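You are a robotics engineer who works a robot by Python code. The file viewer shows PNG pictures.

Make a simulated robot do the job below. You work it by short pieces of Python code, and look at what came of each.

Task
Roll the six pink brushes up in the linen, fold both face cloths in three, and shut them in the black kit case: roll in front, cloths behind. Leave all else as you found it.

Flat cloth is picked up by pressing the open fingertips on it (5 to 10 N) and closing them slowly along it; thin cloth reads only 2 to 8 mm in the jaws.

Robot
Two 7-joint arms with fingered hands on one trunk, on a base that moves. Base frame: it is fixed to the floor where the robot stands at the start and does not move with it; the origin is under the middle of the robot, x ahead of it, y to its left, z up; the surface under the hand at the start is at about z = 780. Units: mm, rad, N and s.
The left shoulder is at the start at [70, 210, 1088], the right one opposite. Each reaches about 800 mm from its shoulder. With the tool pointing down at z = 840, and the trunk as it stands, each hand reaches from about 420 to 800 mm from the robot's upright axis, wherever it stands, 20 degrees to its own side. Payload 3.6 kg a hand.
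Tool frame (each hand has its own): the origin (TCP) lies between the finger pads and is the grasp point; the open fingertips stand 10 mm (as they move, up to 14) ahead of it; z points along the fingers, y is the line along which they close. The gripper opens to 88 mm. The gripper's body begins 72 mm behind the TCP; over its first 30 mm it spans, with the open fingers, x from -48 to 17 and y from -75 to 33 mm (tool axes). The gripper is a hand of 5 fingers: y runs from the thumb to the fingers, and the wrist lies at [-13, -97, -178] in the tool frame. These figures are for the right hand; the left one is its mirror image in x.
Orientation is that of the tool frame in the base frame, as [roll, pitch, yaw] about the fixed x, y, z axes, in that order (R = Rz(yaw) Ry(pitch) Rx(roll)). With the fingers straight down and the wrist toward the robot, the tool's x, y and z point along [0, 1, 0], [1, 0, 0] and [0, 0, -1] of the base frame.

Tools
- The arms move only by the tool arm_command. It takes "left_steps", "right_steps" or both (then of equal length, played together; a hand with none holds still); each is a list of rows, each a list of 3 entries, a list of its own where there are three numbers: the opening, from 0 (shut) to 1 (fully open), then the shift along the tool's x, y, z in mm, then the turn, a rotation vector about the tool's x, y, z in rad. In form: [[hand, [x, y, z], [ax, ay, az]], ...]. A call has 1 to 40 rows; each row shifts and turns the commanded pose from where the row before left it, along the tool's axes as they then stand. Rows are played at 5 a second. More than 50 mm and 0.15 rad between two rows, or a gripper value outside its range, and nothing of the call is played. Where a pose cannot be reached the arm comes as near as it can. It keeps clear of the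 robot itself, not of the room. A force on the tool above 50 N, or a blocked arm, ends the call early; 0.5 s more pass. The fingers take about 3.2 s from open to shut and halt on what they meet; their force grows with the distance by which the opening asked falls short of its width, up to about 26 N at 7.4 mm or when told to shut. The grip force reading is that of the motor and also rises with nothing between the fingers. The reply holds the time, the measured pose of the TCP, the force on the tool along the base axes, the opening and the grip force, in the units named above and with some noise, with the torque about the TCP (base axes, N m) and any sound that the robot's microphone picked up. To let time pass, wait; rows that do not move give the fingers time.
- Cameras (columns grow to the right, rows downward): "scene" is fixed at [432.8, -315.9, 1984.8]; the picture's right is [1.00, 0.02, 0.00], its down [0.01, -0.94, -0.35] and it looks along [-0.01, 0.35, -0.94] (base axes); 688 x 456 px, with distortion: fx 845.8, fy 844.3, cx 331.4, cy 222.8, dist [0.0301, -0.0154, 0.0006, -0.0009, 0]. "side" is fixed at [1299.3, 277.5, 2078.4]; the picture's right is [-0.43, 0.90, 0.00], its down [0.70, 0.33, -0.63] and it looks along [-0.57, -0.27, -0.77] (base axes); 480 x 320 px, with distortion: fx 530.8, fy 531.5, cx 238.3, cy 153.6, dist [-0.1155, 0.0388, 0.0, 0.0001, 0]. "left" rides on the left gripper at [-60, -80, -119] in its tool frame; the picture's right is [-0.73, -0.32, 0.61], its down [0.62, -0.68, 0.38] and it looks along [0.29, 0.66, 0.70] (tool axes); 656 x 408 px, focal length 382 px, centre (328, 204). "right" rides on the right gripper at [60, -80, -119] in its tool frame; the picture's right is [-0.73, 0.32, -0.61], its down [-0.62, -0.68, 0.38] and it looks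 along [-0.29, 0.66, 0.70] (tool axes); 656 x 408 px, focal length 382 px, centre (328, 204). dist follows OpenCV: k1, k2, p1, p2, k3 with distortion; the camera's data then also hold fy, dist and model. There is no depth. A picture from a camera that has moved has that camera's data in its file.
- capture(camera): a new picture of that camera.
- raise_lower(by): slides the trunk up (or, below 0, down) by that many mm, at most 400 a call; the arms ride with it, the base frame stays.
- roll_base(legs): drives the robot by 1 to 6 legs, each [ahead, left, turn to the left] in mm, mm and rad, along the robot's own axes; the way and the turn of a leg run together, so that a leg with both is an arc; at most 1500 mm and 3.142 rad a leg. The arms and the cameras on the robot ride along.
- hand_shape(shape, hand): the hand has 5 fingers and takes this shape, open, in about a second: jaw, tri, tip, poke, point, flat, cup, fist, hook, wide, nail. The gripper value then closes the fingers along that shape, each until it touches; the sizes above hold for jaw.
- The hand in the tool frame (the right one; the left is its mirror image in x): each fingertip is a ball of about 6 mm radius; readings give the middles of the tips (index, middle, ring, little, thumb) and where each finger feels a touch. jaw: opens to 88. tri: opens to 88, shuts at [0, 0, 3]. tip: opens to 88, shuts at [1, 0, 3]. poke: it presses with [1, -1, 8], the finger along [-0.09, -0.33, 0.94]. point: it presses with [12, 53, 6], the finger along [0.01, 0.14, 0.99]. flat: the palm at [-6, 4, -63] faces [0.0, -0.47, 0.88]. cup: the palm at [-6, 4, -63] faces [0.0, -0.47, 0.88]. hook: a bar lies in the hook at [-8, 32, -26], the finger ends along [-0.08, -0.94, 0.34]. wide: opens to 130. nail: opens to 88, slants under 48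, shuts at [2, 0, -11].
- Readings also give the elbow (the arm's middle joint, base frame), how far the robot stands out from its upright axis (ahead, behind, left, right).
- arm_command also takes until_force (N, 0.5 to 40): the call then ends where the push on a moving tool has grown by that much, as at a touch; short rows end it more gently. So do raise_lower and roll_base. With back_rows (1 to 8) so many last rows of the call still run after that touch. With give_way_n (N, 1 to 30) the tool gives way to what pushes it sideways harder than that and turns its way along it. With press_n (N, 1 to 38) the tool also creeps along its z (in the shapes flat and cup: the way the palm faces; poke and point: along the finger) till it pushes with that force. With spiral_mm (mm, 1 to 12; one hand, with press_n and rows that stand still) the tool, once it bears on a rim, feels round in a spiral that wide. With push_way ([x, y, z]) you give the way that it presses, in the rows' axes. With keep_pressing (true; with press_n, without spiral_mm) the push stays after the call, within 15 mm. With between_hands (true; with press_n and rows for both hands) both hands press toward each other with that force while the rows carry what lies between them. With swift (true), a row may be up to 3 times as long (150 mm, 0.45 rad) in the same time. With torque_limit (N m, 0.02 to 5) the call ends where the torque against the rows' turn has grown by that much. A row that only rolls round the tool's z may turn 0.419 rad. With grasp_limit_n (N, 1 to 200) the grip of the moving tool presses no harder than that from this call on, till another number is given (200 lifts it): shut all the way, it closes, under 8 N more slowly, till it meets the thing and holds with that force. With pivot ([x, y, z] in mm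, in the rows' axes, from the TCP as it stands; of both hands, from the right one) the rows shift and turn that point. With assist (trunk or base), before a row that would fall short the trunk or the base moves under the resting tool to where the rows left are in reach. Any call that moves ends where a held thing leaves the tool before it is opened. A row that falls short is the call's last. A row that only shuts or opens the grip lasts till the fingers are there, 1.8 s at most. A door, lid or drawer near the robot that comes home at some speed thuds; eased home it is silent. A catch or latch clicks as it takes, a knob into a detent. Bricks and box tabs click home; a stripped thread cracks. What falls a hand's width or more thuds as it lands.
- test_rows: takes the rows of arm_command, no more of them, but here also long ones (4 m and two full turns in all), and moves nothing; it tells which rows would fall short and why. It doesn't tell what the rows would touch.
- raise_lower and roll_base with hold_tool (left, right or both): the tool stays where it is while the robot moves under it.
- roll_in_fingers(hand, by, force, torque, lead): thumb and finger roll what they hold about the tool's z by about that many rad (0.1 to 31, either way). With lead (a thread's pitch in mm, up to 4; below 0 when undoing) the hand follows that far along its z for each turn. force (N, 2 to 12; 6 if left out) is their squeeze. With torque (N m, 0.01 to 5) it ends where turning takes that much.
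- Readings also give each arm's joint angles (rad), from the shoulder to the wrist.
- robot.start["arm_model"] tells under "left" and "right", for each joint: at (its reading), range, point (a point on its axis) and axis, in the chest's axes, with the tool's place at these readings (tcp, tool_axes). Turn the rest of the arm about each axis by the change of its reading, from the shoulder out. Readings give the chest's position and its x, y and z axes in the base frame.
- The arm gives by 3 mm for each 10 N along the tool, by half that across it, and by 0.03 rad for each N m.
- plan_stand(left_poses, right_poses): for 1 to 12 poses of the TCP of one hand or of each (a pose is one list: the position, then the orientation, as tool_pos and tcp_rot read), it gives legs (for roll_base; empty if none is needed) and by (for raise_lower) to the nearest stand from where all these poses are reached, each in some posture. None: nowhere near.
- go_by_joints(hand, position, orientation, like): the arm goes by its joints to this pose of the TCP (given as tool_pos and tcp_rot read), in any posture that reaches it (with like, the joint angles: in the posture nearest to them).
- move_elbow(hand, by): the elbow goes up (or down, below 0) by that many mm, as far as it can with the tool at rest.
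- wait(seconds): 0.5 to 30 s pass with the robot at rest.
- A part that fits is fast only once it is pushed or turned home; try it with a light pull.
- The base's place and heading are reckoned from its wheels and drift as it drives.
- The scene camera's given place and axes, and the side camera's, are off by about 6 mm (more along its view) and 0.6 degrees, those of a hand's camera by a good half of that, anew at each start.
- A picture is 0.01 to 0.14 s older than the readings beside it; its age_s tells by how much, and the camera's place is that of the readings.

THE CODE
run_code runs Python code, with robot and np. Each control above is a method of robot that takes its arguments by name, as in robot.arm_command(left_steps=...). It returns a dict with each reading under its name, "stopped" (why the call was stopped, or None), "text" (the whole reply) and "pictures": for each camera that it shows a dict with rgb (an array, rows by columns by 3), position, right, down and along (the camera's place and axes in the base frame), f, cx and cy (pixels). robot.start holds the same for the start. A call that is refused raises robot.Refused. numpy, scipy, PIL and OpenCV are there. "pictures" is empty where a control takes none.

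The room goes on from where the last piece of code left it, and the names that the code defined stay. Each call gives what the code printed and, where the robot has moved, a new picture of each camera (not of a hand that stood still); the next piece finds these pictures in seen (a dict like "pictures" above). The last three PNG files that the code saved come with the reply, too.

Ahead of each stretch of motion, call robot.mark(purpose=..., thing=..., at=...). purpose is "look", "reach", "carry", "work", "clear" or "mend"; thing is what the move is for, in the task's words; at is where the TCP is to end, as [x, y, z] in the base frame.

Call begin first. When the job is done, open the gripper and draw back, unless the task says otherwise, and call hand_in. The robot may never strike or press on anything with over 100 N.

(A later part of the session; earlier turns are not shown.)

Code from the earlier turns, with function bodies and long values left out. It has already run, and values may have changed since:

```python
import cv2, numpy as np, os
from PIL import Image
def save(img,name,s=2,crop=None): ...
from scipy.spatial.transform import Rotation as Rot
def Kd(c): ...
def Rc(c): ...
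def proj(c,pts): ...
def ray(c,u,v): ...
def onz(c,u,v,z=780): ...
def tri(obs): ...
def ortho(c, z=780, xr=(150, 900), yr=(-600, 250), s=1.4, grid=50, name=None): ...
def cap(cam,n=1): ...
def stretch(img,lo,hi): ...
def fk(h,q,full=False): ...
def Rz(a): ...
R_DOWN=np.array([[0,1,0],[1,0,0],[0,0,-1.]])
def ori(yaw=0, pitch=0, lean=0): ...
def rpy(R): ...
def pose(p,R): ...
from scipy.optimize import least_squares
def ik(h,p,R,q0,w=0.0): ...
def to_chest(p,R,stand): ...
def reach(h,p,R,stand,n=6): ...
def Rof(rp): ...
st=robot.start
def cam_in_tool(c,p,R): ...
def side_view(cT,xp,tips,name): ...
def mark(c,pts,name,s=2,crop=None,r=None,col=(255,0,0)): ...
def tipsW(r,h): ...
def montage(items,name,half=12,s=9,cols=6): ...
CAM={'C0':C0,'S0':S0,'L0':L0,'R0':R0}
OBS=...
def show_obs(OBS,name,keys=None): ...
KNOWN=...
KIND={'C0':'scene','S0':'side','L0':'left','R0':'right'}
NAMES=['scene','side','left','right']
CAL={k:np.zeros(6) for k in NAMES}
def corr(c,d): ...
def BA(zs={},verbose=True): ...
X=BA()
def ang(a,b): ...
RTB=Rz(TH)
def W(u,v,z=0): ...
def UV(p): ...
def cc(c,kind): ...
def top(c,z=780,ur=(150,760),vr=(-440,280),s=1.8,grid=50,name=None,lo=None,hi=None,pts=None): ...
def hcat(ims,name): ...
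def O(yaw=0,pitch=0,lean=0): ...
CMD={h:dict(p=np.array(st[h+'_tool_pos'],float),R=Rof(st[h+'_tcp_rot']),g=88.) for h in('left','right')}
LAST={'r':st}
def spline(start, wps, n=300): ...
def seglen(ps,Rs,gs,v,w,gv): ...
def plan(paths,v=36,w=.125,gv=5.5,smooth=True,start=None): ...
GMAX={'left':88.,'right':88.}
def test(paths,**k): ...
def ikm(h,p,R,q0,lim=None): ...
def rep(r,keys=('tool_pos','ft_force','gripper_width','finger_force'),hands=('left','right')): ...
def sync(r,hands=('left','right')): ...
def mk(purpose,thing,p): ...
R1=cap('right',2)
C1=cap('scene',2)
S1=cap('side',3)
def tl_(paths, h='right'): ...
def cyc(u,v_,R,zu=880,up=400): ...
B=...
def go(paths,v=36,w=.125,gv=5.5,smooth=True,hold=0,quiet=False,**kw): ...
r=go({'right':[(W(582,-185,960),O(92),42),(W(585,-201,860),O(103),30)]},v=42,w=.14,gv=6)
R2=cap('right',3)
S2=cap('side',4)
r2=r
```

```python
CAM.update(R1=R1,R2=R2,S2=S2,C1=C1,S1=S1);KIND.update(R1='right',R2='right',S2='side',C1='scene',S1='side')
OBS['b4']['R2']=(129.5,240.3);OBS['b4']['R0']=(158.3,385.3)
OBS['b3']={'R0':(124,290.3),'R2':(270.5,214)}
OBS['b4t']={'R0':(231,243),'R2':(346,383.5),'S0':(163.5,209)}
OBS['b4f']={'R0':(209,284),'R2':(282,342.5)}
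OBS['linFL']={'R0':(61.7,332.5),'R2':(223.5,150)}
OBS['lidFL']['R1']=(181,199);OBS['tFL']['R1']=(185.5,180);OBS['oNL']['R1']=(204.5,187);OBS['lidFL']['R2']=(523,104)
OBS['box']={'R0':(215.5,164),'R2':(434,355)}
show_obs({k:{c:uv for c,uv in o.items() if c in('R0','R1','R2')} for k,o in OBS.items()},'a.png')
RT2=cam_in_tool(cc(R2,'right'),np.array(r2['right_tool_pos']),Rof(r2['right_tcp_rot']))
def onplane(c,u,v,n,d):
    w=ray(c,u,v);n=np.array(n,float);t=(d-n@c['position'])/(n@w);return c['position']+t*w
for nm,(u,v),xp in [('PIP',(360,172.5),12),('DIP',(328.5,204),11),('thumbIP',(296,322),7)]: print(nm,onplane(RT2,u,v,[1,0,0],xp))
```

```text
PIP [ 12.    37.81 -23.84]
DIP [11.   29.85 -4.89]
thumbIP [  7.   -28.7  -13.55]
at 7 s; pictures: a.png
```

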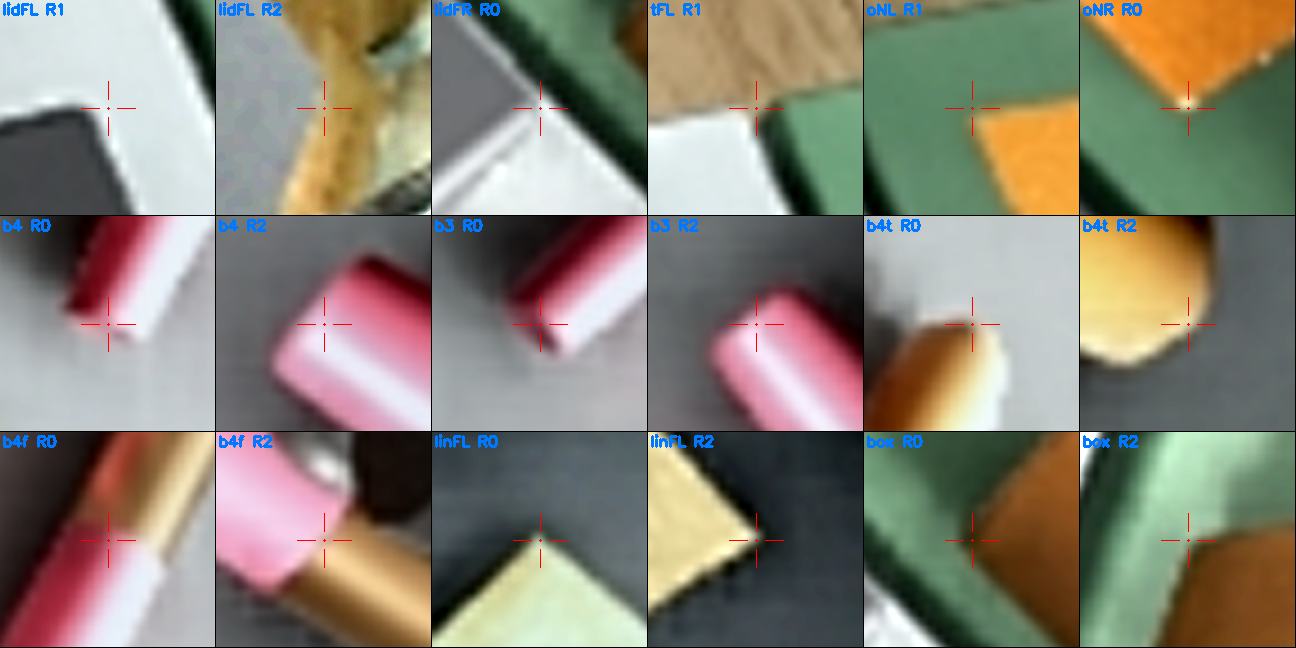

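```python
del OBS['lidFL']['R2'];OBS['lidFL']['R1']=(179,199);OBS['tFL']['R1']=(184.6,180.2);OBS['oNL']['R1']=(204.8,187.7)
OBS['b4t']={'R0':(230.5,243),'R2':(345,384)};OBS['b3']['R2']=(270.3,213.6);OBS['b4']['R2']=(129.1,239.8)
STAND={'C0':0,'S0':0,'L0':0,'R0':0,'R1':1,'R2':1,'S2':1,'C1':1,'S1':1}
DR={0:np.zeros(3),1:np.zeros(3)}   # true = Rz(d2 mrad) about (400,-100) * told + d[:2]
PIV=np.array([400,-100,0.])
def dfix(p,d): return (np.array(p)-PIV)@Rz(d[2]*1e-3).T+PIV+[d[0],d[1],0]
def dcam(c,d):
    o=dict(c);o['position']=dfix(c['position'],d)
    for k in('right','down','along'): o[k]=Rz(d[2]*1e-3)@c[k]
    return o
t2=tipsW(r2,'right')
KNOWN+=[('R2',t2[0],(318.5,233),3),('R2',t2[1],(340.5,252.5),3)]
def BA(zs={},verbose=True):
    keys=[k for k in OBS if len(OBS[k])>1];sts=sorted(DR)[1:]
    def cams(D,dr):
        return {c:(dcam(corr(CAM[c],D[KIND[c]]),dr[STAND[c]]) if KIND[c] in('left','right') else corr(CAM[c],D[KIND[c]])) for c in KIND}
    c0=cams(CAL,DR)
    X0=np.array([tri([(c0[c],*uv) for c,uv in OBS[k].items()])[0] for k in keys]);n0=24+3*len(sts)
    def f(x):
        D={n:x[6*i:6*i+6] for i,n in enumerate(NAMES)};X=x[n0:].reshape(-1,3);dr={0:np.zeros(3),**{s:x[24+3*i:27+3*i] for i,s in enumerate(sts)}}
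        c_=cams(D,dr);r=[]
        for n in NAMES: r+=list(D[n]/(np.array([4,4,7,7,7,7.]) if n in('scene','side') else np.array([2.5,2.5,4,4,4,4.])))
        for s in sts: r+=list(dr[s]/[6,6,10])
        for k,p in zip(keys,X):
            for c,uv in OBS[k].items(): r+=list((proj(c_[c],p)[0]-uv)/(.5 if KIND[c] in('scene','side') else 1.2))
            if k in zs: r.append((p[2]-zs[k][0])/zs[k][1])
        for c,p,uv,s in KNOWN: r+=list((proj(c_[c],dfix(p,dr[STAND[c]]))[0]-uv)/s)
        return np.array(r)
    r=least_squares(f,np.r_[np.concatenate([CAL[n] for n in NAMES]),np.concatenate([DR[s] for s in sts]),X0.ravel()],loss='soft_l1')
    for i,n in enumerate(NAMES): CAL[n]=r.x[6*i:6*i+6]
    for i,s in enumerate(sts): DR[s]=r.x[24+3*i:27+3*i]
    X=dict(zip(keys,r.x[n0:].reshape(-1,3)))
    if verbose:
        print('rms',np.sqrt(np.mean(r.fun[n0:]**2)),'max',abs(r.fun).max());[print(n,CAL[n]) for n in NAMES];print(DR)
    return X
ZS={'tNL':(780,1.5),'tFL':(780,1.5),'linFL':(781.5,1.5),'box':(780,1.5),'b4':(786.5,1.5),'b3':(786.5,1.5),'b4f':(786.5,1.5)}
X=BA(ZS)
for k,p in X.items(): print(k,UV(p))
top(cc(R2,'right'),786.5,(480,720),(-260,-100),4,20,'a.png')
```

```text
rms 0.4737921790053869 max 2.5506346383551786
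scene [-1.06 -1.89 -1.   -4.33 -4.22 -1.92]
side [ 1.15 -0.25 -1.11  3.4   0.32  3.84]
left [ -0.79   4.35  -5.2   -0.74 -10.2   -1.42]
right [ 1.3  -0.82 -4.85 -0.92  0.8   0.88]
{0: array([0., 0., 0.]), 1: array([-0.42,  0.33, -2.38])}
lidNL [444.9  198.93 860.22]
lidFL [657.87 198.94 859.11]
lidNR [ 445.74 -113.29  859.89]
lidFR [ 657.14 -112.86  856.54]
tNL [176.55 252.11 780.35]
tFL [714.56 250.89 779.65]
oNL [739.51 231.48 780.44]
oNR [735.86 -39.87 780.52]
wFL [435.54 213.4  790.31]
b1 [667.37 217.94 788.07]
b2 [687.28  -6.66 793.34]
b4 [ 518.33 -217.74  787.19]
b6 [ 260.25 -113.01  786.64]
b3 [ 556.68 -140.73  786.68]
b4t [ 665.41 -181.56  783.63]
b4f [ 614.94 -194.41  785.82]
linFL [ 505.32 -131.68  781.74]
box [ 727.06 -105.26  780.04]
at 7 s; pictures: a.png
```

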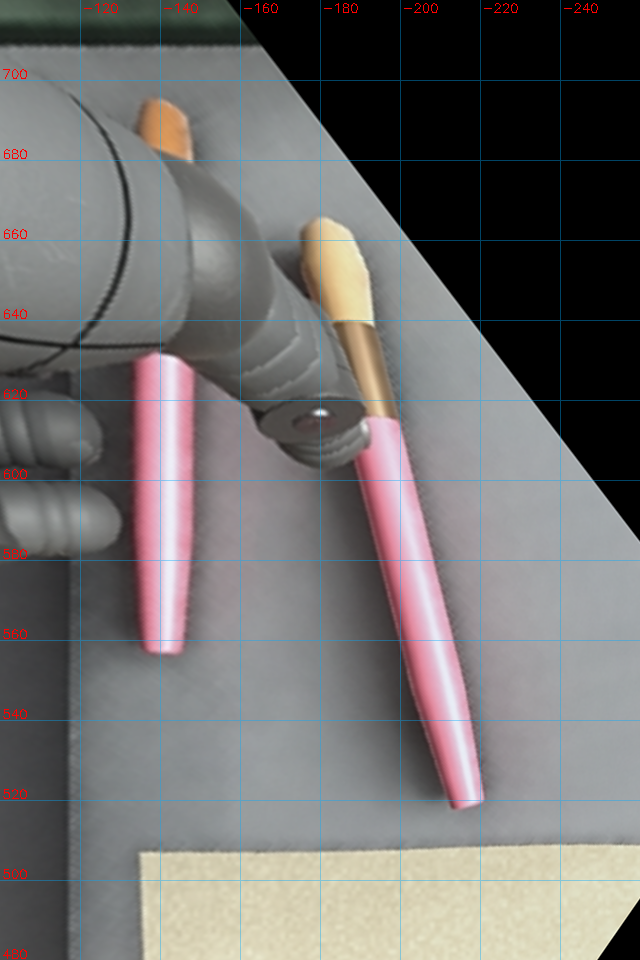

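```python
r=go({'right':[(W(586,-200.7,810),O(103),26),(W(586,-200.7,795),None,26)]},v=[30,12])
r=go({'right':[(W(586,-200.7,786),None,None)]},v=2,until_force=3)
print(r['text'][:200])
```

```text
rows 3 t 8.5 stopped: None
  right uvz [ 584.48 -200.63  795.9 ] ypl [102.92   0.09   0.11] F [-0.11 -0.62 -0.1 ] w 26.5 grip 0.1 {}
rows 5 t 10.1 stopped: stopped in row 5 (right hand): the force on the tool changed by as much as was asked; the commanded pose now lies on the row's line, as far along as the tool got
  right uvz [ 585.08 -200.54  790.3 ] ypl [102.92   0.21   0.11] F [ 0.69 -0.61  0.5 ] w 26.5 grip 0.0 {'right_touch': [None, None, None, None, [3.3, -22.5, 9.8]]}
   {'stopped in row 5 (right hand)': "the force on the tool changed by as much as was asked; the commanded pose now lies on the row's line, as far along as the tool got"}
time: 10.1
left_tool_pos: [328.1, 347.2, 1177.0]
left_tcp_rot: [3.142, 0.002, 2.007]
left_ft_force: [0.2, 0.1, 0.3]
left_torque: [-0.01, 0.03, 0.0]
left_gripper_width: 87.6
left_finger_force: 0.1
left
at 10 s; pictures: scene, right, side
```

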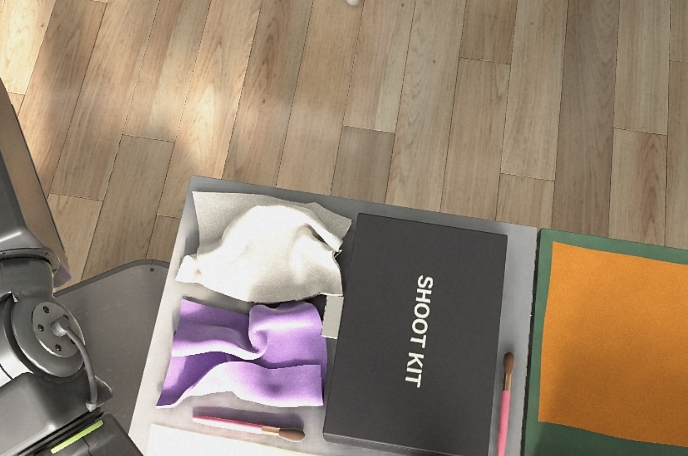

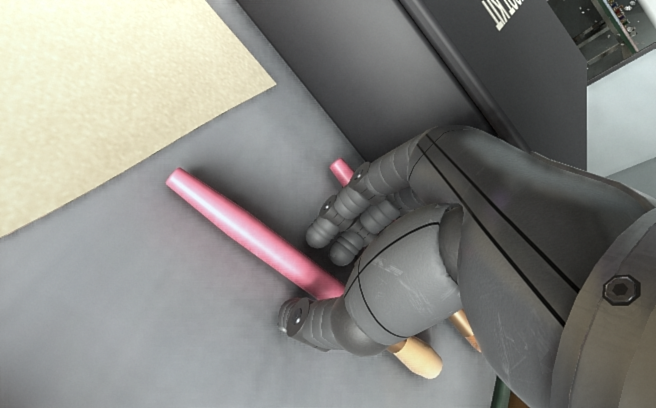

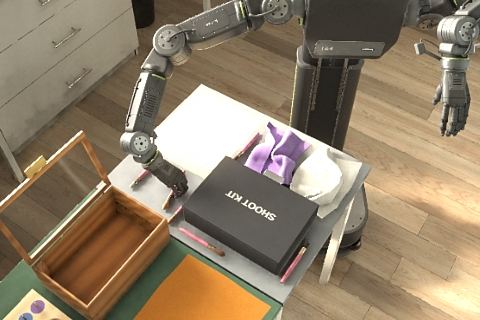

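```python
def grip(gs,hold=1,**kw):
    rows={h+'_steps':[[float(g/GMAX[h]),[0,0,0],[0,0,0]]]*(1+hold) for h,g in gs.items()}
    r=robot.arm_command(**rows,**kw)
    for h,g in gs.items(): CMD[h]['g']=g
    if r['stopped'] or 'press_n' in kw: sync(r,gs.keys())
    rep(r,hands=gs.keys());return r
r=grip({'right':0},grasp_limit_n=10);print(r['right_fingertips'])
```

```text
t 12.2 stopped: None
  right uvz [ 585.02 -200.15  790.5 ] ypl [102.92   0.09   0.11] F [ 0.26 -1.07  0.9 ] w 6.4 grip 9.7 {'right_touch': [[4.9, 5.7, 3.4], [-9.3, 3.9, 3.1], [-23.2, 3.0, 0.7], None, [0.3, -7.2, 2.3]]}
[[5.3, 9.3, 4.0], [-10.1, 7.6, 3.4], [-22.9, 8.3, -0.6], [-35.9, 4.2, -10.0], [-0.4, -11.1, 2.2]]
at 12 s; pictures: scene, right, side
```

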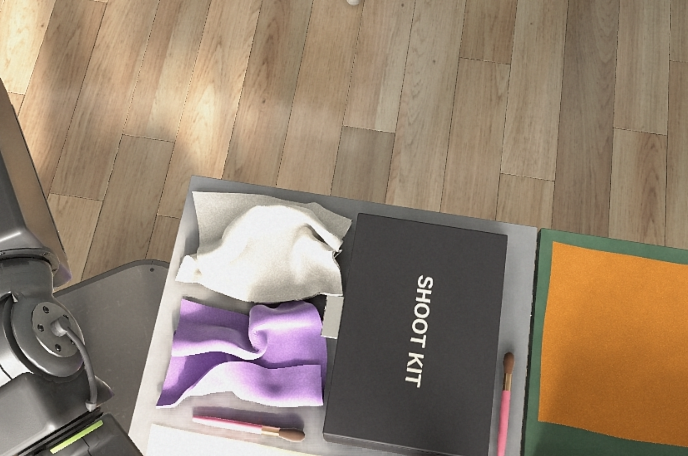

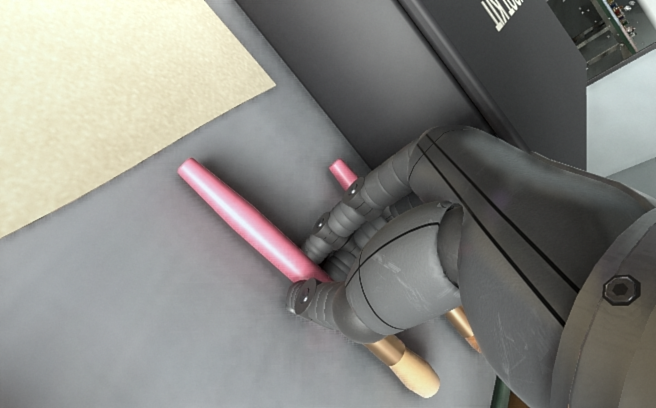

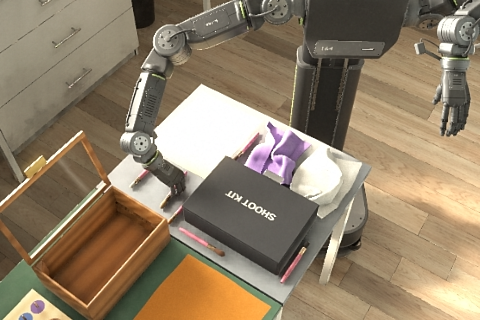

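```python
def pinkmask(img):
    a=img.astype(int);hsv=cv2.cvtColor(img,cv2.COLOR_RGB2HSV)
    return ((hsv[...,0]>160)|(hsv[...,0]<2))&(hsv[...,1]>45)&(a[...,0]>70)
def held_line(h='right',zt=3.5,show='a.png'):
    r=LAST['r'];c=cam_in_tool(cc(cap(h,2),h),np.array(r[h+'_tool_pos']),Rof(r[h+'_tcp_rot']))
    s=5;xs=np.arange(110,-110,-1/s);ys=np.arange(40,-40,-1/s)
    YY,XX=np.meshgrid(ys,xs,indexing='ij')
    uv=proj(c,np.stack([XX.ravel(),YY.ravel(),np.full(XX.size,zt)],1))-.5
    im=cv2.remap(c['rgb'],uv[:,0].reshape(XX.shape).astype(np.float32),uv[:,1].reshape(XX.shape).astype(np.float32),cv2.INTER_CUBIC)
    for x in range(-100,101,20): cv2.line(im,(int((110-x)*s),0),(int((110-x)*s),im.shape[0]),(0,170,255),1);cv2.putText(im,str(x),(int((110-x)*s)+2,12),0,.42,(255,0,0),1)
    for y in range(-30,31,10): cv2.line(im,(0,int((40-y)*s)),(im.shape[1],int((40-y)*s)),(0,170,255),1);cv2.putText(im,str(y),(2,int((40-y)*s)-2),0,.42,(255,0,0),1)
    Image.fromarray(im).save(show)
held_line()
```

```text
at 12 s; pictures: a.png
```

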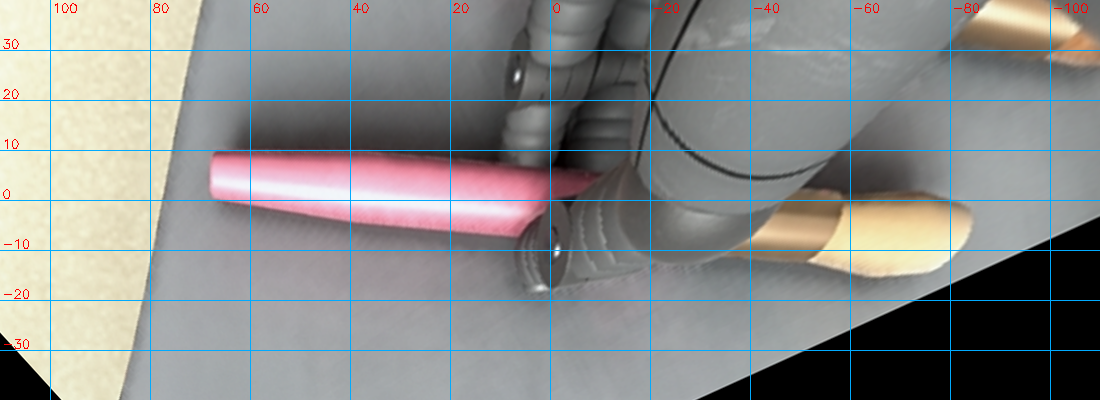

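```python
mk('carry','pink brush',W(380,-249,792))
path=[(W(580,-204,815),O(100),0),(W(470,-238,835),O(45),None),(W(385,-249,815),O(6),None),(W(380,-249,797),O(4.3),None)]
print(tl_({'right':path}))
r=go({'right':path},v=[20,36,36,14],w=.14)
print(r['right_joint angles'])
held_line()
Rp=cap('right',2)
top(cc(Rp,'right'),782,(300,560),(-440,-120),3.5,20,'b.png')
```

```text
every row is in reach
rows 15 t 16.6 stopped: None
  right uvz [ 378.77 -248.73  796.4 ] ypl [4.59 0.09 0.4 ] F [ 0.69 -0.61  0.  ] w 6.2 grip 10.0 {'right_touch': [[4.8, 5.1, 3.3], [-8.8, 4.3, 2.6], [-23.2, 3.0, 1.4], None, [-0.9, -7.5, 3.5]]}
[0.841, 1.803, -2.21, 2.288, 2.611, 0.855, -0.824]
at 17 s; pictures: scene, right, side, a.png, b.png
```

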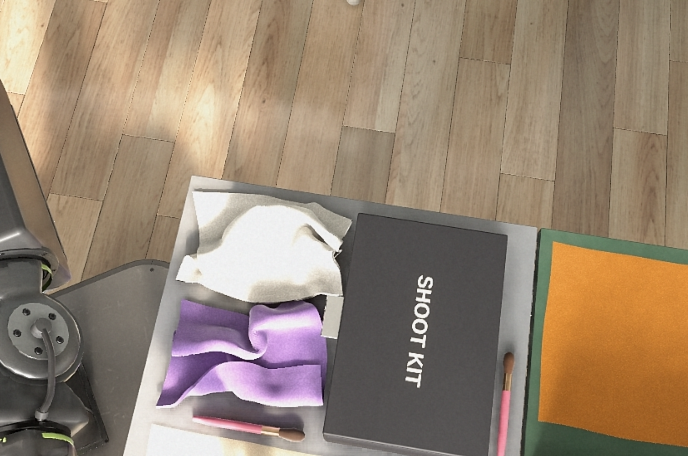

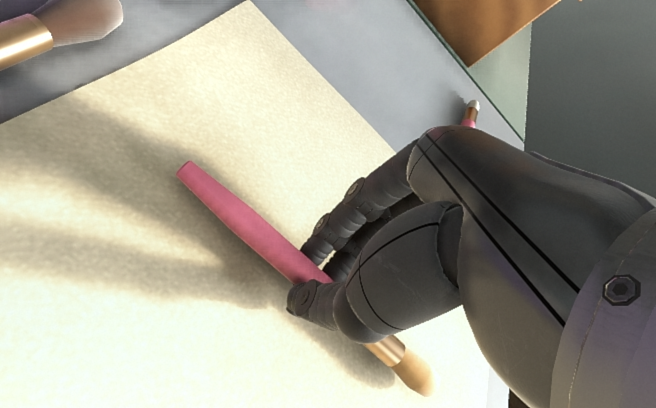

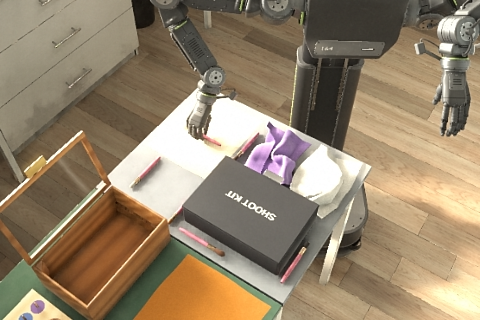

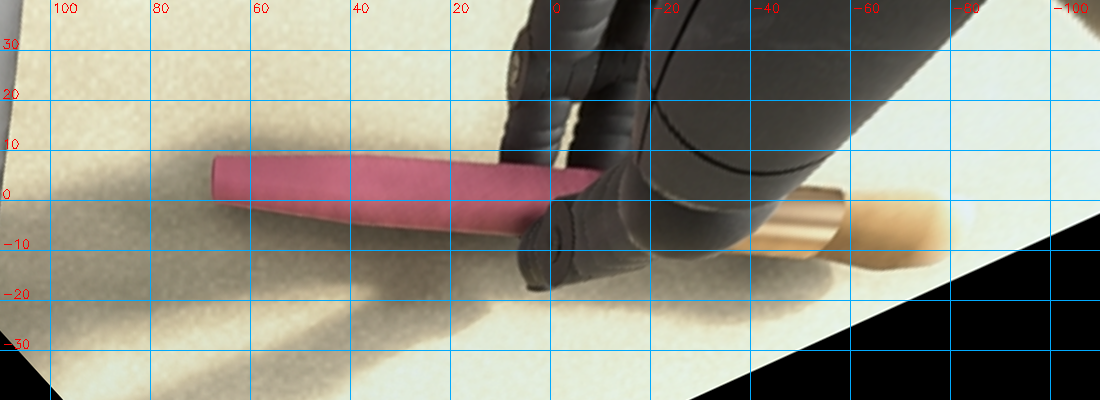

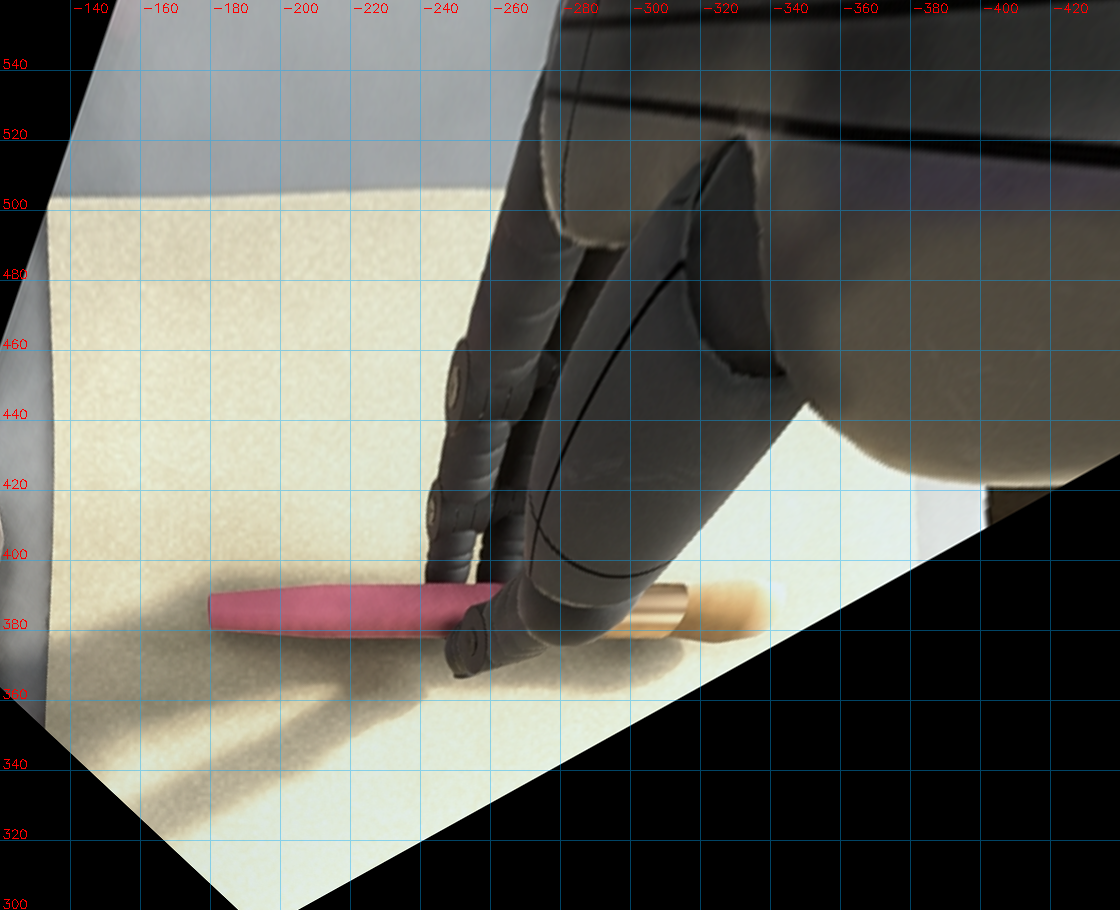

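```python
r=go({'right':[(W(380,-249,788),None,None)]},v=2,until_force=3)
zput=r['right_tool_pos'][2]
mk('clear','pink brush',W(385,-250,820))
r=grip({'right':19},hold=0)
path=[(W(381,-249,812),O(4.3),21),(W(480,-280,845),O(45),26),(W(580,-314,840),O(88),28),(W(582,-315,825),O(90),28)]
print(tl_({'right':path}))
```

```text
rows 5 t 18.2 stopped: stopped in row 5 (right hand): the force on the tool changed by as much as was asked; the commanded pose now lies on the row's line, as far along as the tool got
  right uvz [ 379.26 -249.26  790.9 ] ypl [4.59 0.21 0.4 ] F [-0.07 -0.92  0.4 ] w 6.0 grip 9.9 {'right_touch': [[4.6, 4.9, 2.7], [-8.5, 4.4, 3.9], [-22.9, 2.3, 0.9], None, [0.6, -7.1, 1.6]]}
   {'stopped in row 5 (right hand)': "the force on the tool changed by as much as was asked; the commanded pose now lies on the row's line, as far along as the tool got"}
t 19.4 stopped: None
  right uvz [ 379.44 -249.14  790.9 ] ypl [4.59 0.21 0.4 ] F [ 0.19 -0.58 -0.2 ] w 20.7 grip 0.0 {}
every row is in reach
at 19 s; pictures: scene, right, side
```

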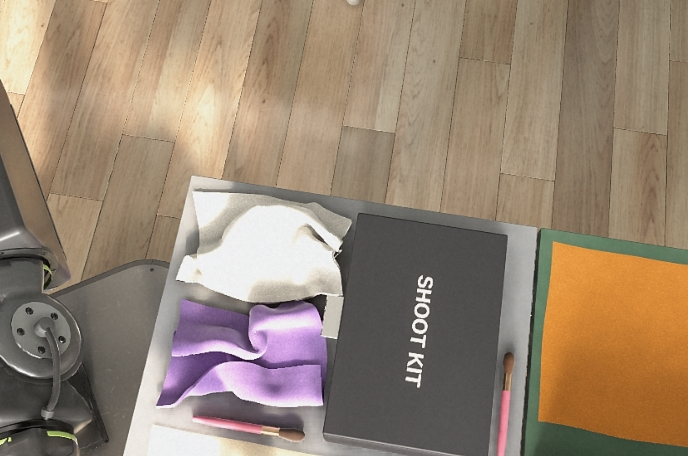

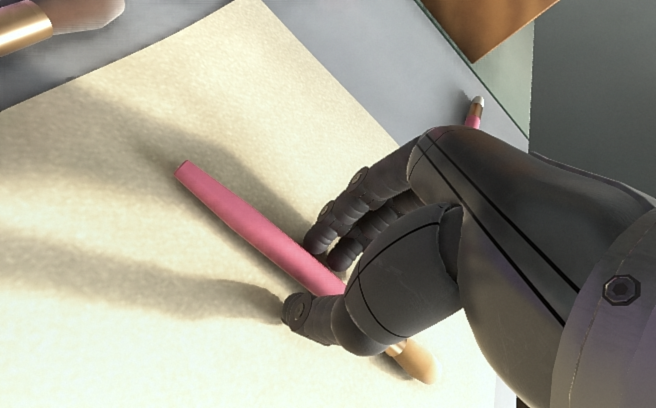

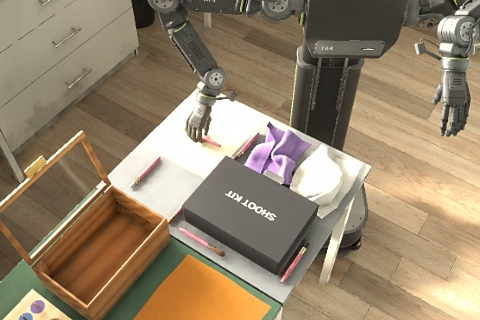

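```python
mk('reach','pink brush',W(582,-315,790.5))
r=go({'right':path},v=[16,36,36,14],w=.14)
print(r['right_joint angles'])
Rp=cap('right',2)
hcat([top(cc(Rp,'right'),787,(480,700),(-370,-260),4,20),top(cc(Rp,'right'),787,(340,560),(-350,-160),4,20)],'b.png')
```

```text
rows 13 t 22.6 stopped: None
  right uvz [ 581.97 -315.7   825.3 ] ypl [89.79 -0.02 -0.29] F [ 0.47 -1.14  0.2 ] w 26.0 grip 0.0 {}
[1.316, 1.477, -2.19, 0.983, 2.88, -1.082, -2.131]
at 23 s; pictures: scene, right, side, b.png
```

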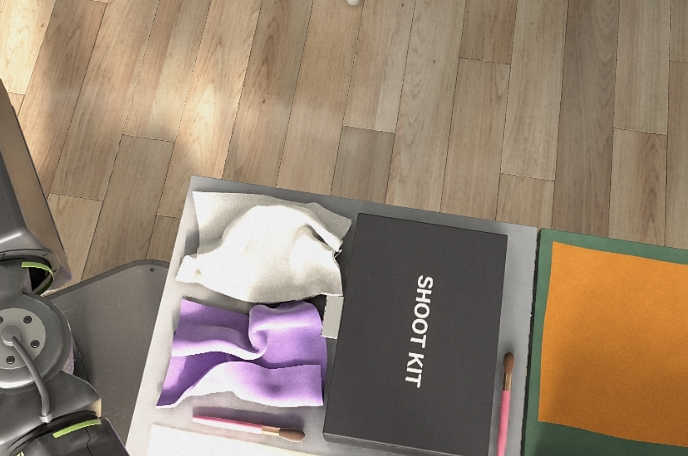

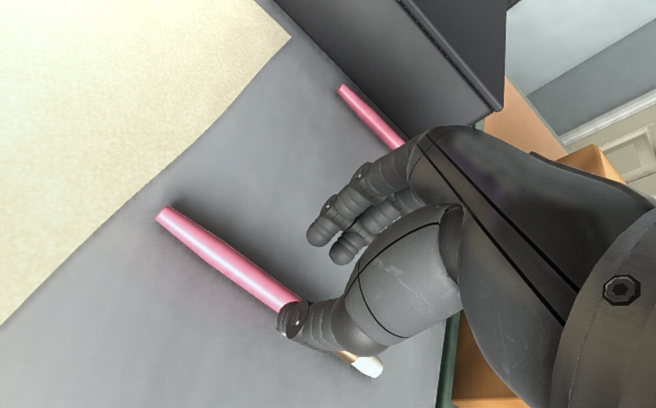

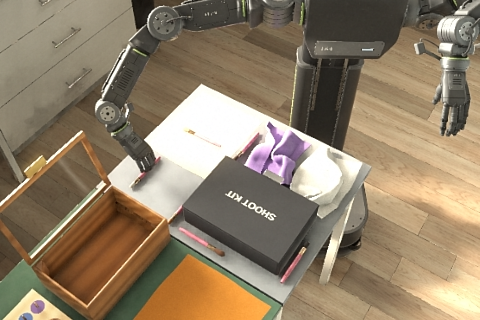

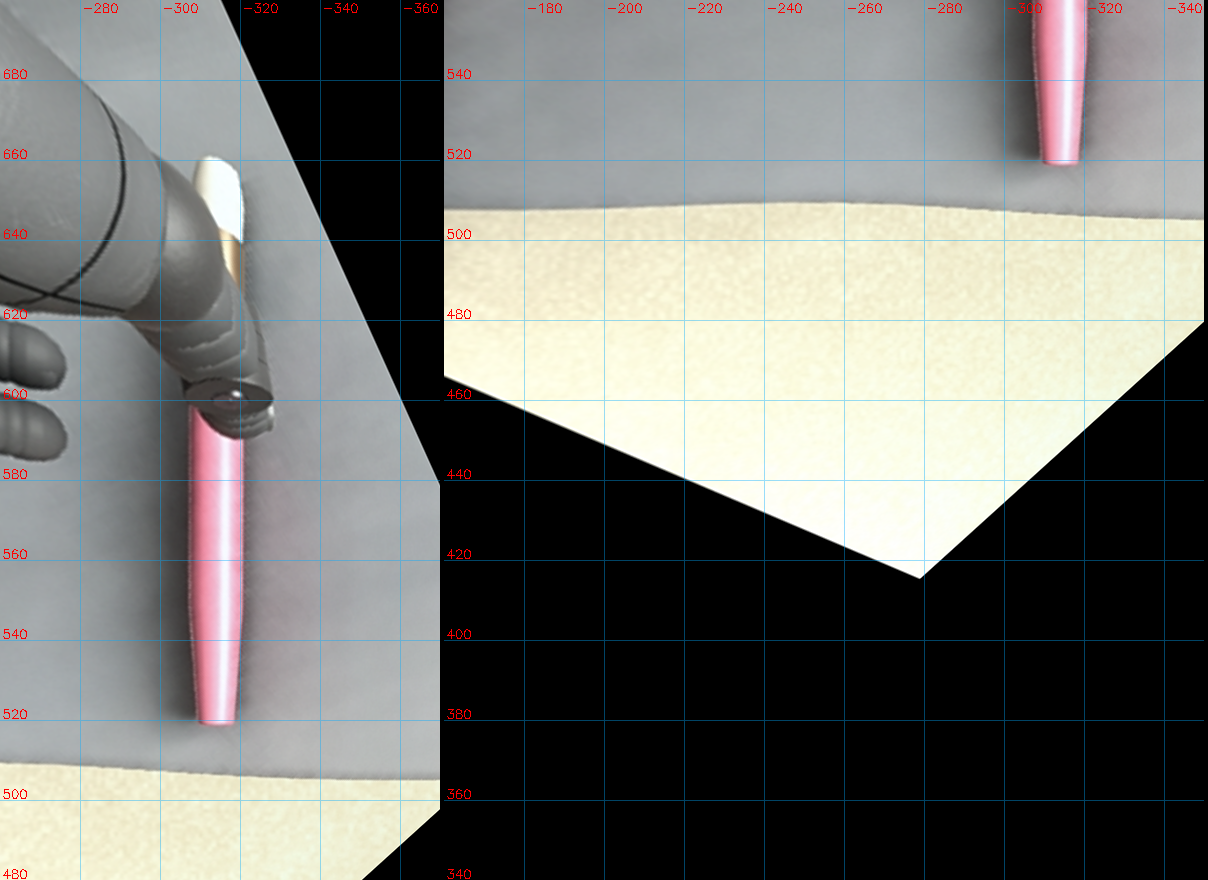

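```python
path=[(W(582,-313.5,798),O(90),26),(W(582,-313.5,790.2),None,26)]
t=tl_({'right':path});print(t)
if 'every' in t:
    r=go({'right':path},v=[18,5],hold=1)
    r=grip({'right':0},grasp_limit_n=10);print(r['right_fingertips'],r['right_joint angles']);held_line()
```

```text
every row is in reach
rows 5 t 23.8 stopped: None
  right uvz [ 582.05 -314.17  790.6 ] ypl [89.79 -0.02 -0.29] F [ 0.41 -0.75  1.1 ] w 24.6 grip 0.0 {'right_touch': [None, None, None, None, [3.0, -22.6, 10.7]]}
t 25.4 stopped: None
  right uvz [ 582.05 -314.17  790.7 ] ypl [89.79  0.02 -0.4 ] F [-0.01 -1.32  0.6 ] w 6.2 grip 10.0 {'right_touch': [[4.4, 7.4, 4.3], [-9.0, 5.2, 2.8], [-23.4, 3.3, 2.3], None, [-0.6, -6.2, 3.8]]}
[[5.4, 11.0, 3.7], [-10.2, 8.8, 3.3], [-23.7, 7.1, -0.3], [-36.2, 6.0, -9.4], [1.8, -10.0, 0.8]] [0.799, 1.391, -1.695, 0.859, 2.882, -1.091, -2.173]
at 25 s; pictures: scene, right, side, a.png
```

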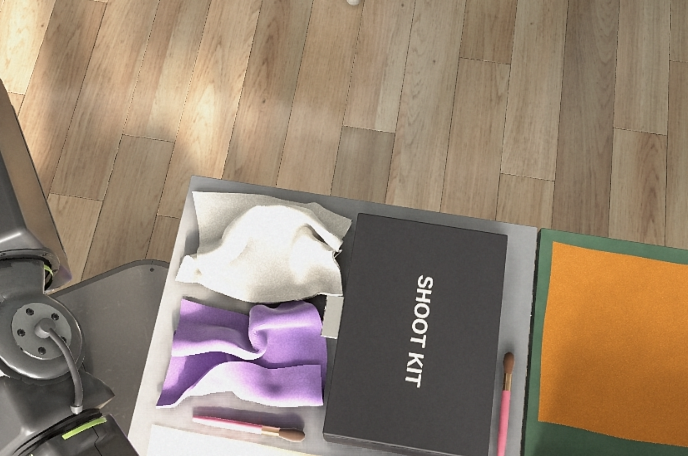

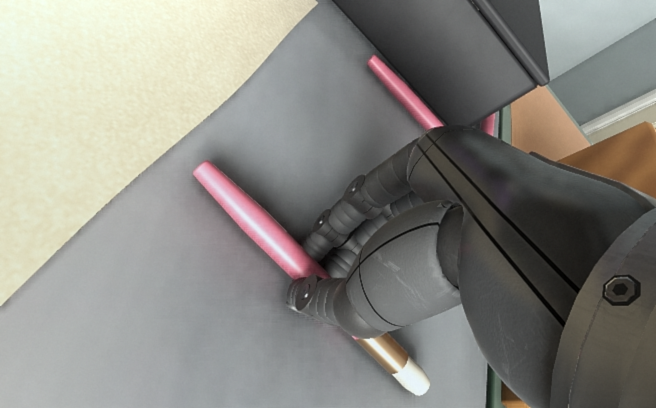

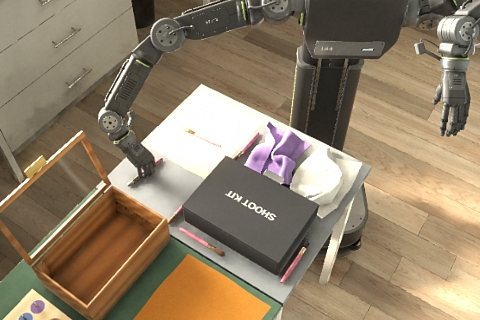

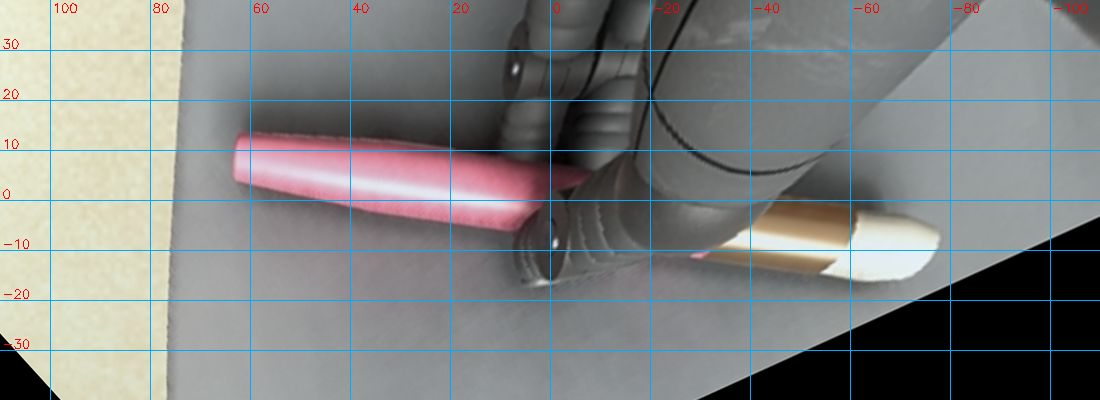

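```python
EV=W(0,1,0)
def PR(pitch,R): return Rot.from_rotvec(EV*np.radians(pitch)).as_matrix()@R   # roll the hand forward about the table's v axis
def put_pose(u,v,z,ang_,mid,pitch,y0=.5):
    R=PR(pitch,O(ang_));c=np.array([mid,y0+mid*np.tan(np.radians(ang_)),3.7])
    return W(u,v,z)-R@c,R
p,R=put_pose(395,-257,812,7.1,-7.5,25,.7)
mk('carry','pink brush',put_pose(394,-257,794,7.1,-7.5,25)[0])
path=[(W(578,-312,812),O(87),0),(W(480,-282,840),O(45,10),None),(p,R,None)]
t=tl_({'right':path});print(t)
if 'every' in t:
    r=go({'right':path},v=[18,36,30],w=.14);print(r['right_joint angles'])
    Rp=cap('right',2);top(cc(Rp,'right'),787,(340,520),(-360,-120),4.5,20,'b.png');held_line()
```

```text
every row is in reach
rows 12 t 28.5 stopped: None
  right uvz [ 395.18 -249.67  815.5 ] ypl [ 7.77 24.7   3.09] F [-0.39 -0.76 -1.  ] w 7.1 grip 9.3 {'right_touch': [[5.6, 5.1, 2.5], [-8.8, 4.9, 3.2], [-23.5, 4.1, 2.7], None, [0.8, -6.3, 2.9]]}
[-0.668, 2.101, -0.763, 2.18, 2.786, 0.349, -0.386]
at 29 s; pictures: scene, right, side, b.png, a.png
```

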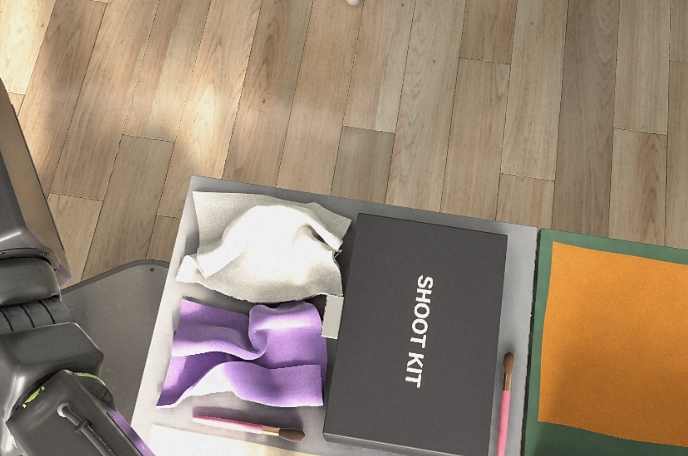

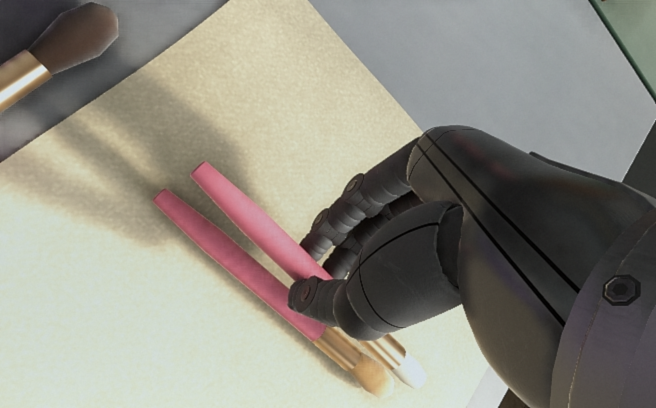

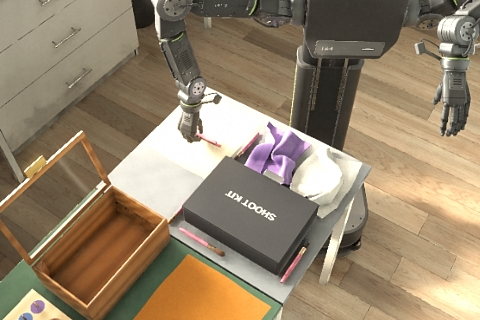

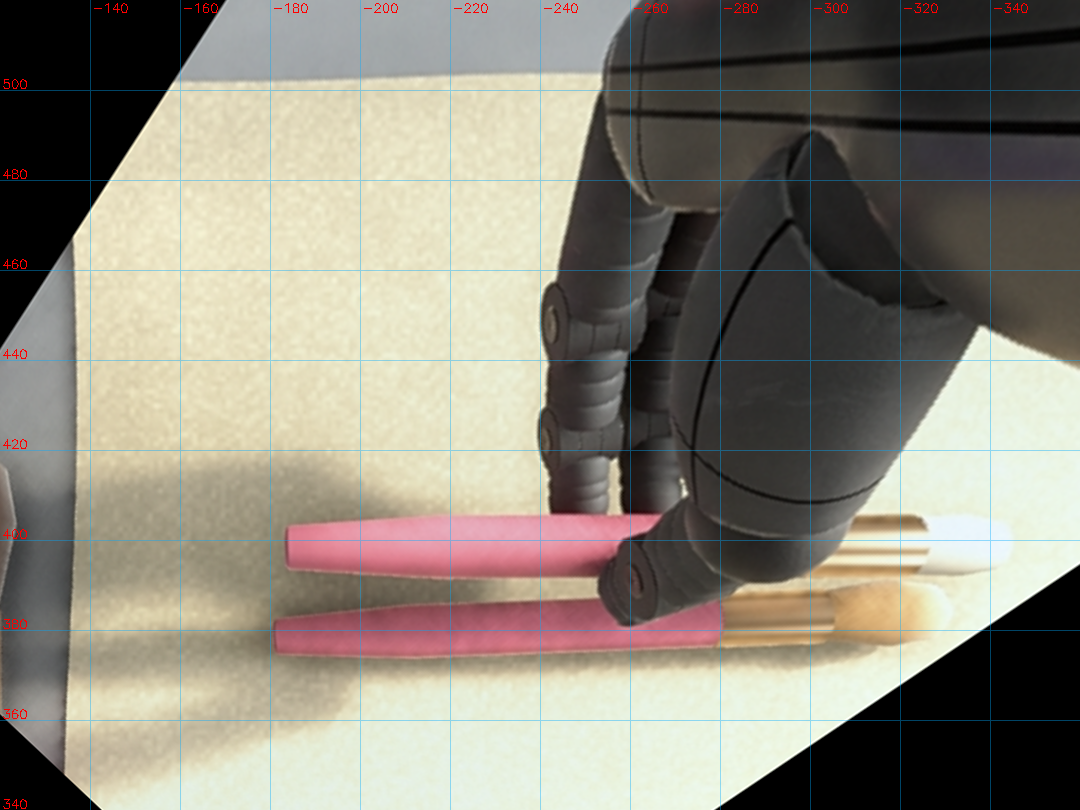

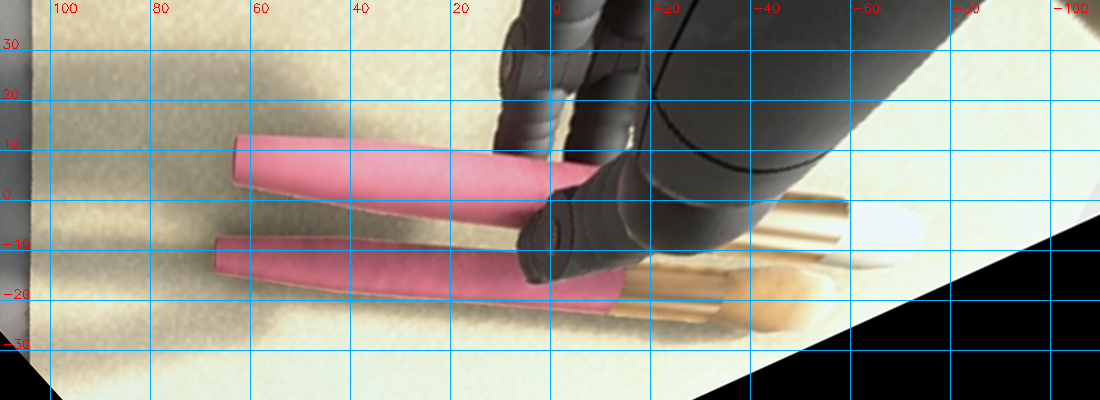

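```python
p,R=put_pose(394.5,-257,791,8.3,-7.5,25,.7)
r=go({'right':[(p+[0,0,8],R,0)]},v=14)
r=go({'right':[(p,R,0)]},v=2,until_force=3)
mk('clear','pink brush',CMD['right']['p']+[0,0,25])
r=go({'right':[(CMD['right']['p']+[0,0,1.5],None,17)]},gv=6,hold=2)
Rp=cap('right',2);top(cc(Rp,'right'),787,(340,460),(-360,-160),5,20,'b.png')
```

```text
rows 1 t 29.4 stopped: None
  right uvz [ 395.18 -248.96  802.4 ] ypl [ 8.82 24.4   3.59] F [-0.71 -0.71 -0.8 ] w 6.7 grip 9.7 {'right_touch': [[5.7, 7.2, 3.0], [-8.2, 5.4, 2.9], [-22.6, 3.2, 3.5], None, [0.0, -6.0, 2.9]]}
rows 4 t 31.0 stopped: stopped in row 4 (right hand): the force on the tool changed by as much as was asked; the commanded pose now lies on the row's line, as far along as the tool got
  right uvz [ 396.   -249.04  796.8 ] ypl [ 8.82 24.4   3.59] F [-1.22  0.02 -0.3 ] w 6.4 grip 10.0 {'right_touch': [[5.5, 5.6, 3.2], [-7.7, 5.6, 2.8], [-22.9, 4.2, 2.9], None, [-1.1, -6.7, 3.4]]}
   {'stopped in row 4 (right hand)': "the force on the tool changed by as much as was asked; the commanded pose now lies on the row's line, as far along as the tool got"}
rows 5 t 32.8 stopped: None
  right uvz [ 394.87 -249.61  798.5 ] ypl [ 8.82 24.4   3.59] F [-0.68 -0.2  -0.9 ] w 14.3 grip 0.1 {}
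at 33 s; pictures: scene, right, side, b.png
```

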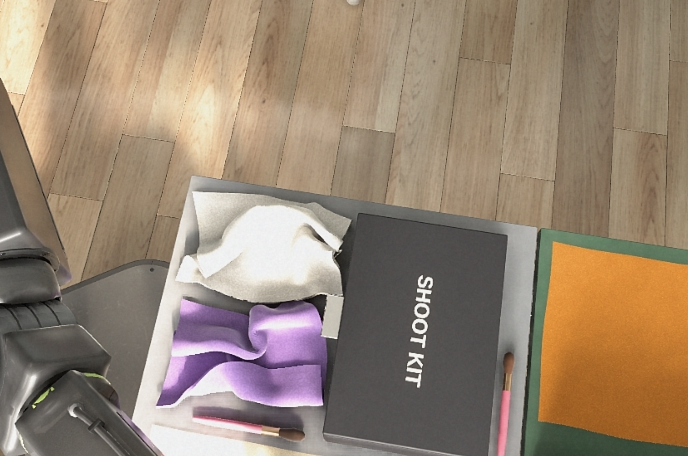

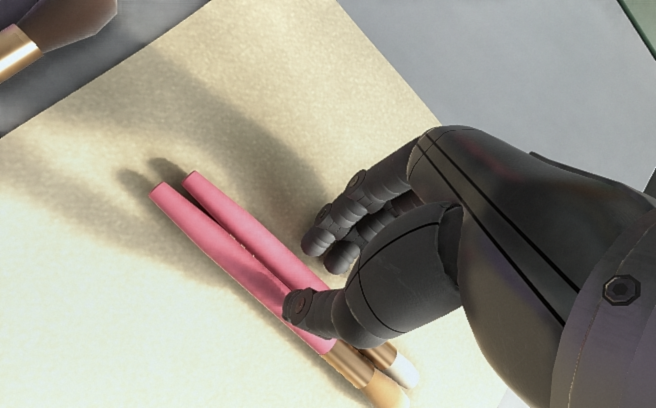

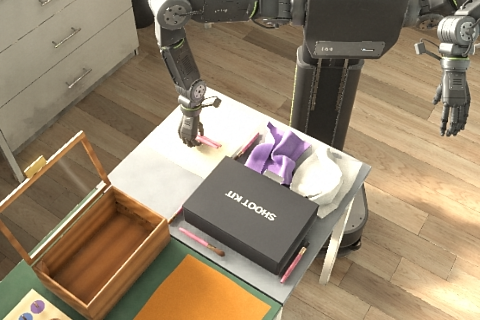

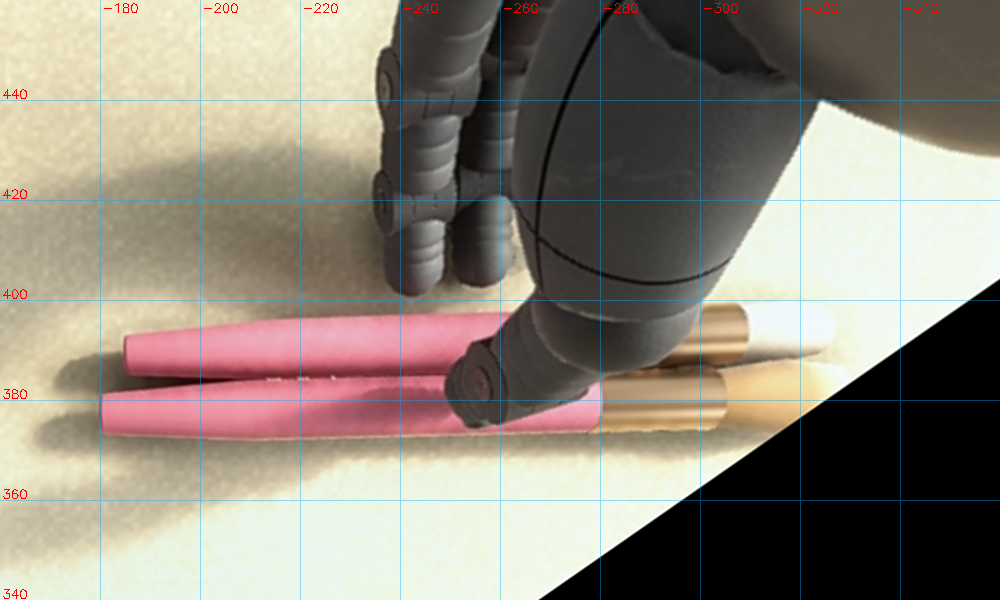

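```python
mk('reach','pink brush',W(618,-177.5,790.5))
p0=CMD['right']['p']
path=[(p0+W(4,0,22),None,22),(W(485,-238,842),O(45,8),52),(W(606,-192,818),O(88),84),(W(618,-179,808),O(90),88)]
t=tl_({'right':path});print(t)
print(tl_({'right':path+[(W(618,-177.5,790),None,None),(W(610,-190,815),None,None),(W(480,-245,840),O(45,10),None),(W(405,-250,815),O(7,25),None)]}))
if 'every' in t:
    r=go({'right':path},v=[16,36,36,14],w=.14,gv=5.6,hold=1);print(r['right_joint angles'],r['right_fingertips'])
    Rp=cap('right',2);top(cc(Rp,'right'),787,(520,720),(-200,-80),5,10,'b.png')
```

```text
every row is in reach
every row is in reach
rows 15 t 35.9 stopped: None
  right uvz [ 594.55 -198.96  821.9 ] ypl [82.52  1.01  0.63] F [-0.61 -0.69 -0.2 ] w 78.9 grip 0.1 {}
  !! right off by 33.8
[-1.161, 2.051, -0.077, 1.312, 0.459, 0.733, 0.857] [[5.0, 45.9, 2.8], [-9.1, 45.8, 3.5], [-22.3, 45.8, 0.5], [-34.7, 42.8, -13.1], [0.0, -46.8, 2.1]]
at 36 s; pictures: scene, right, side, b.png
```

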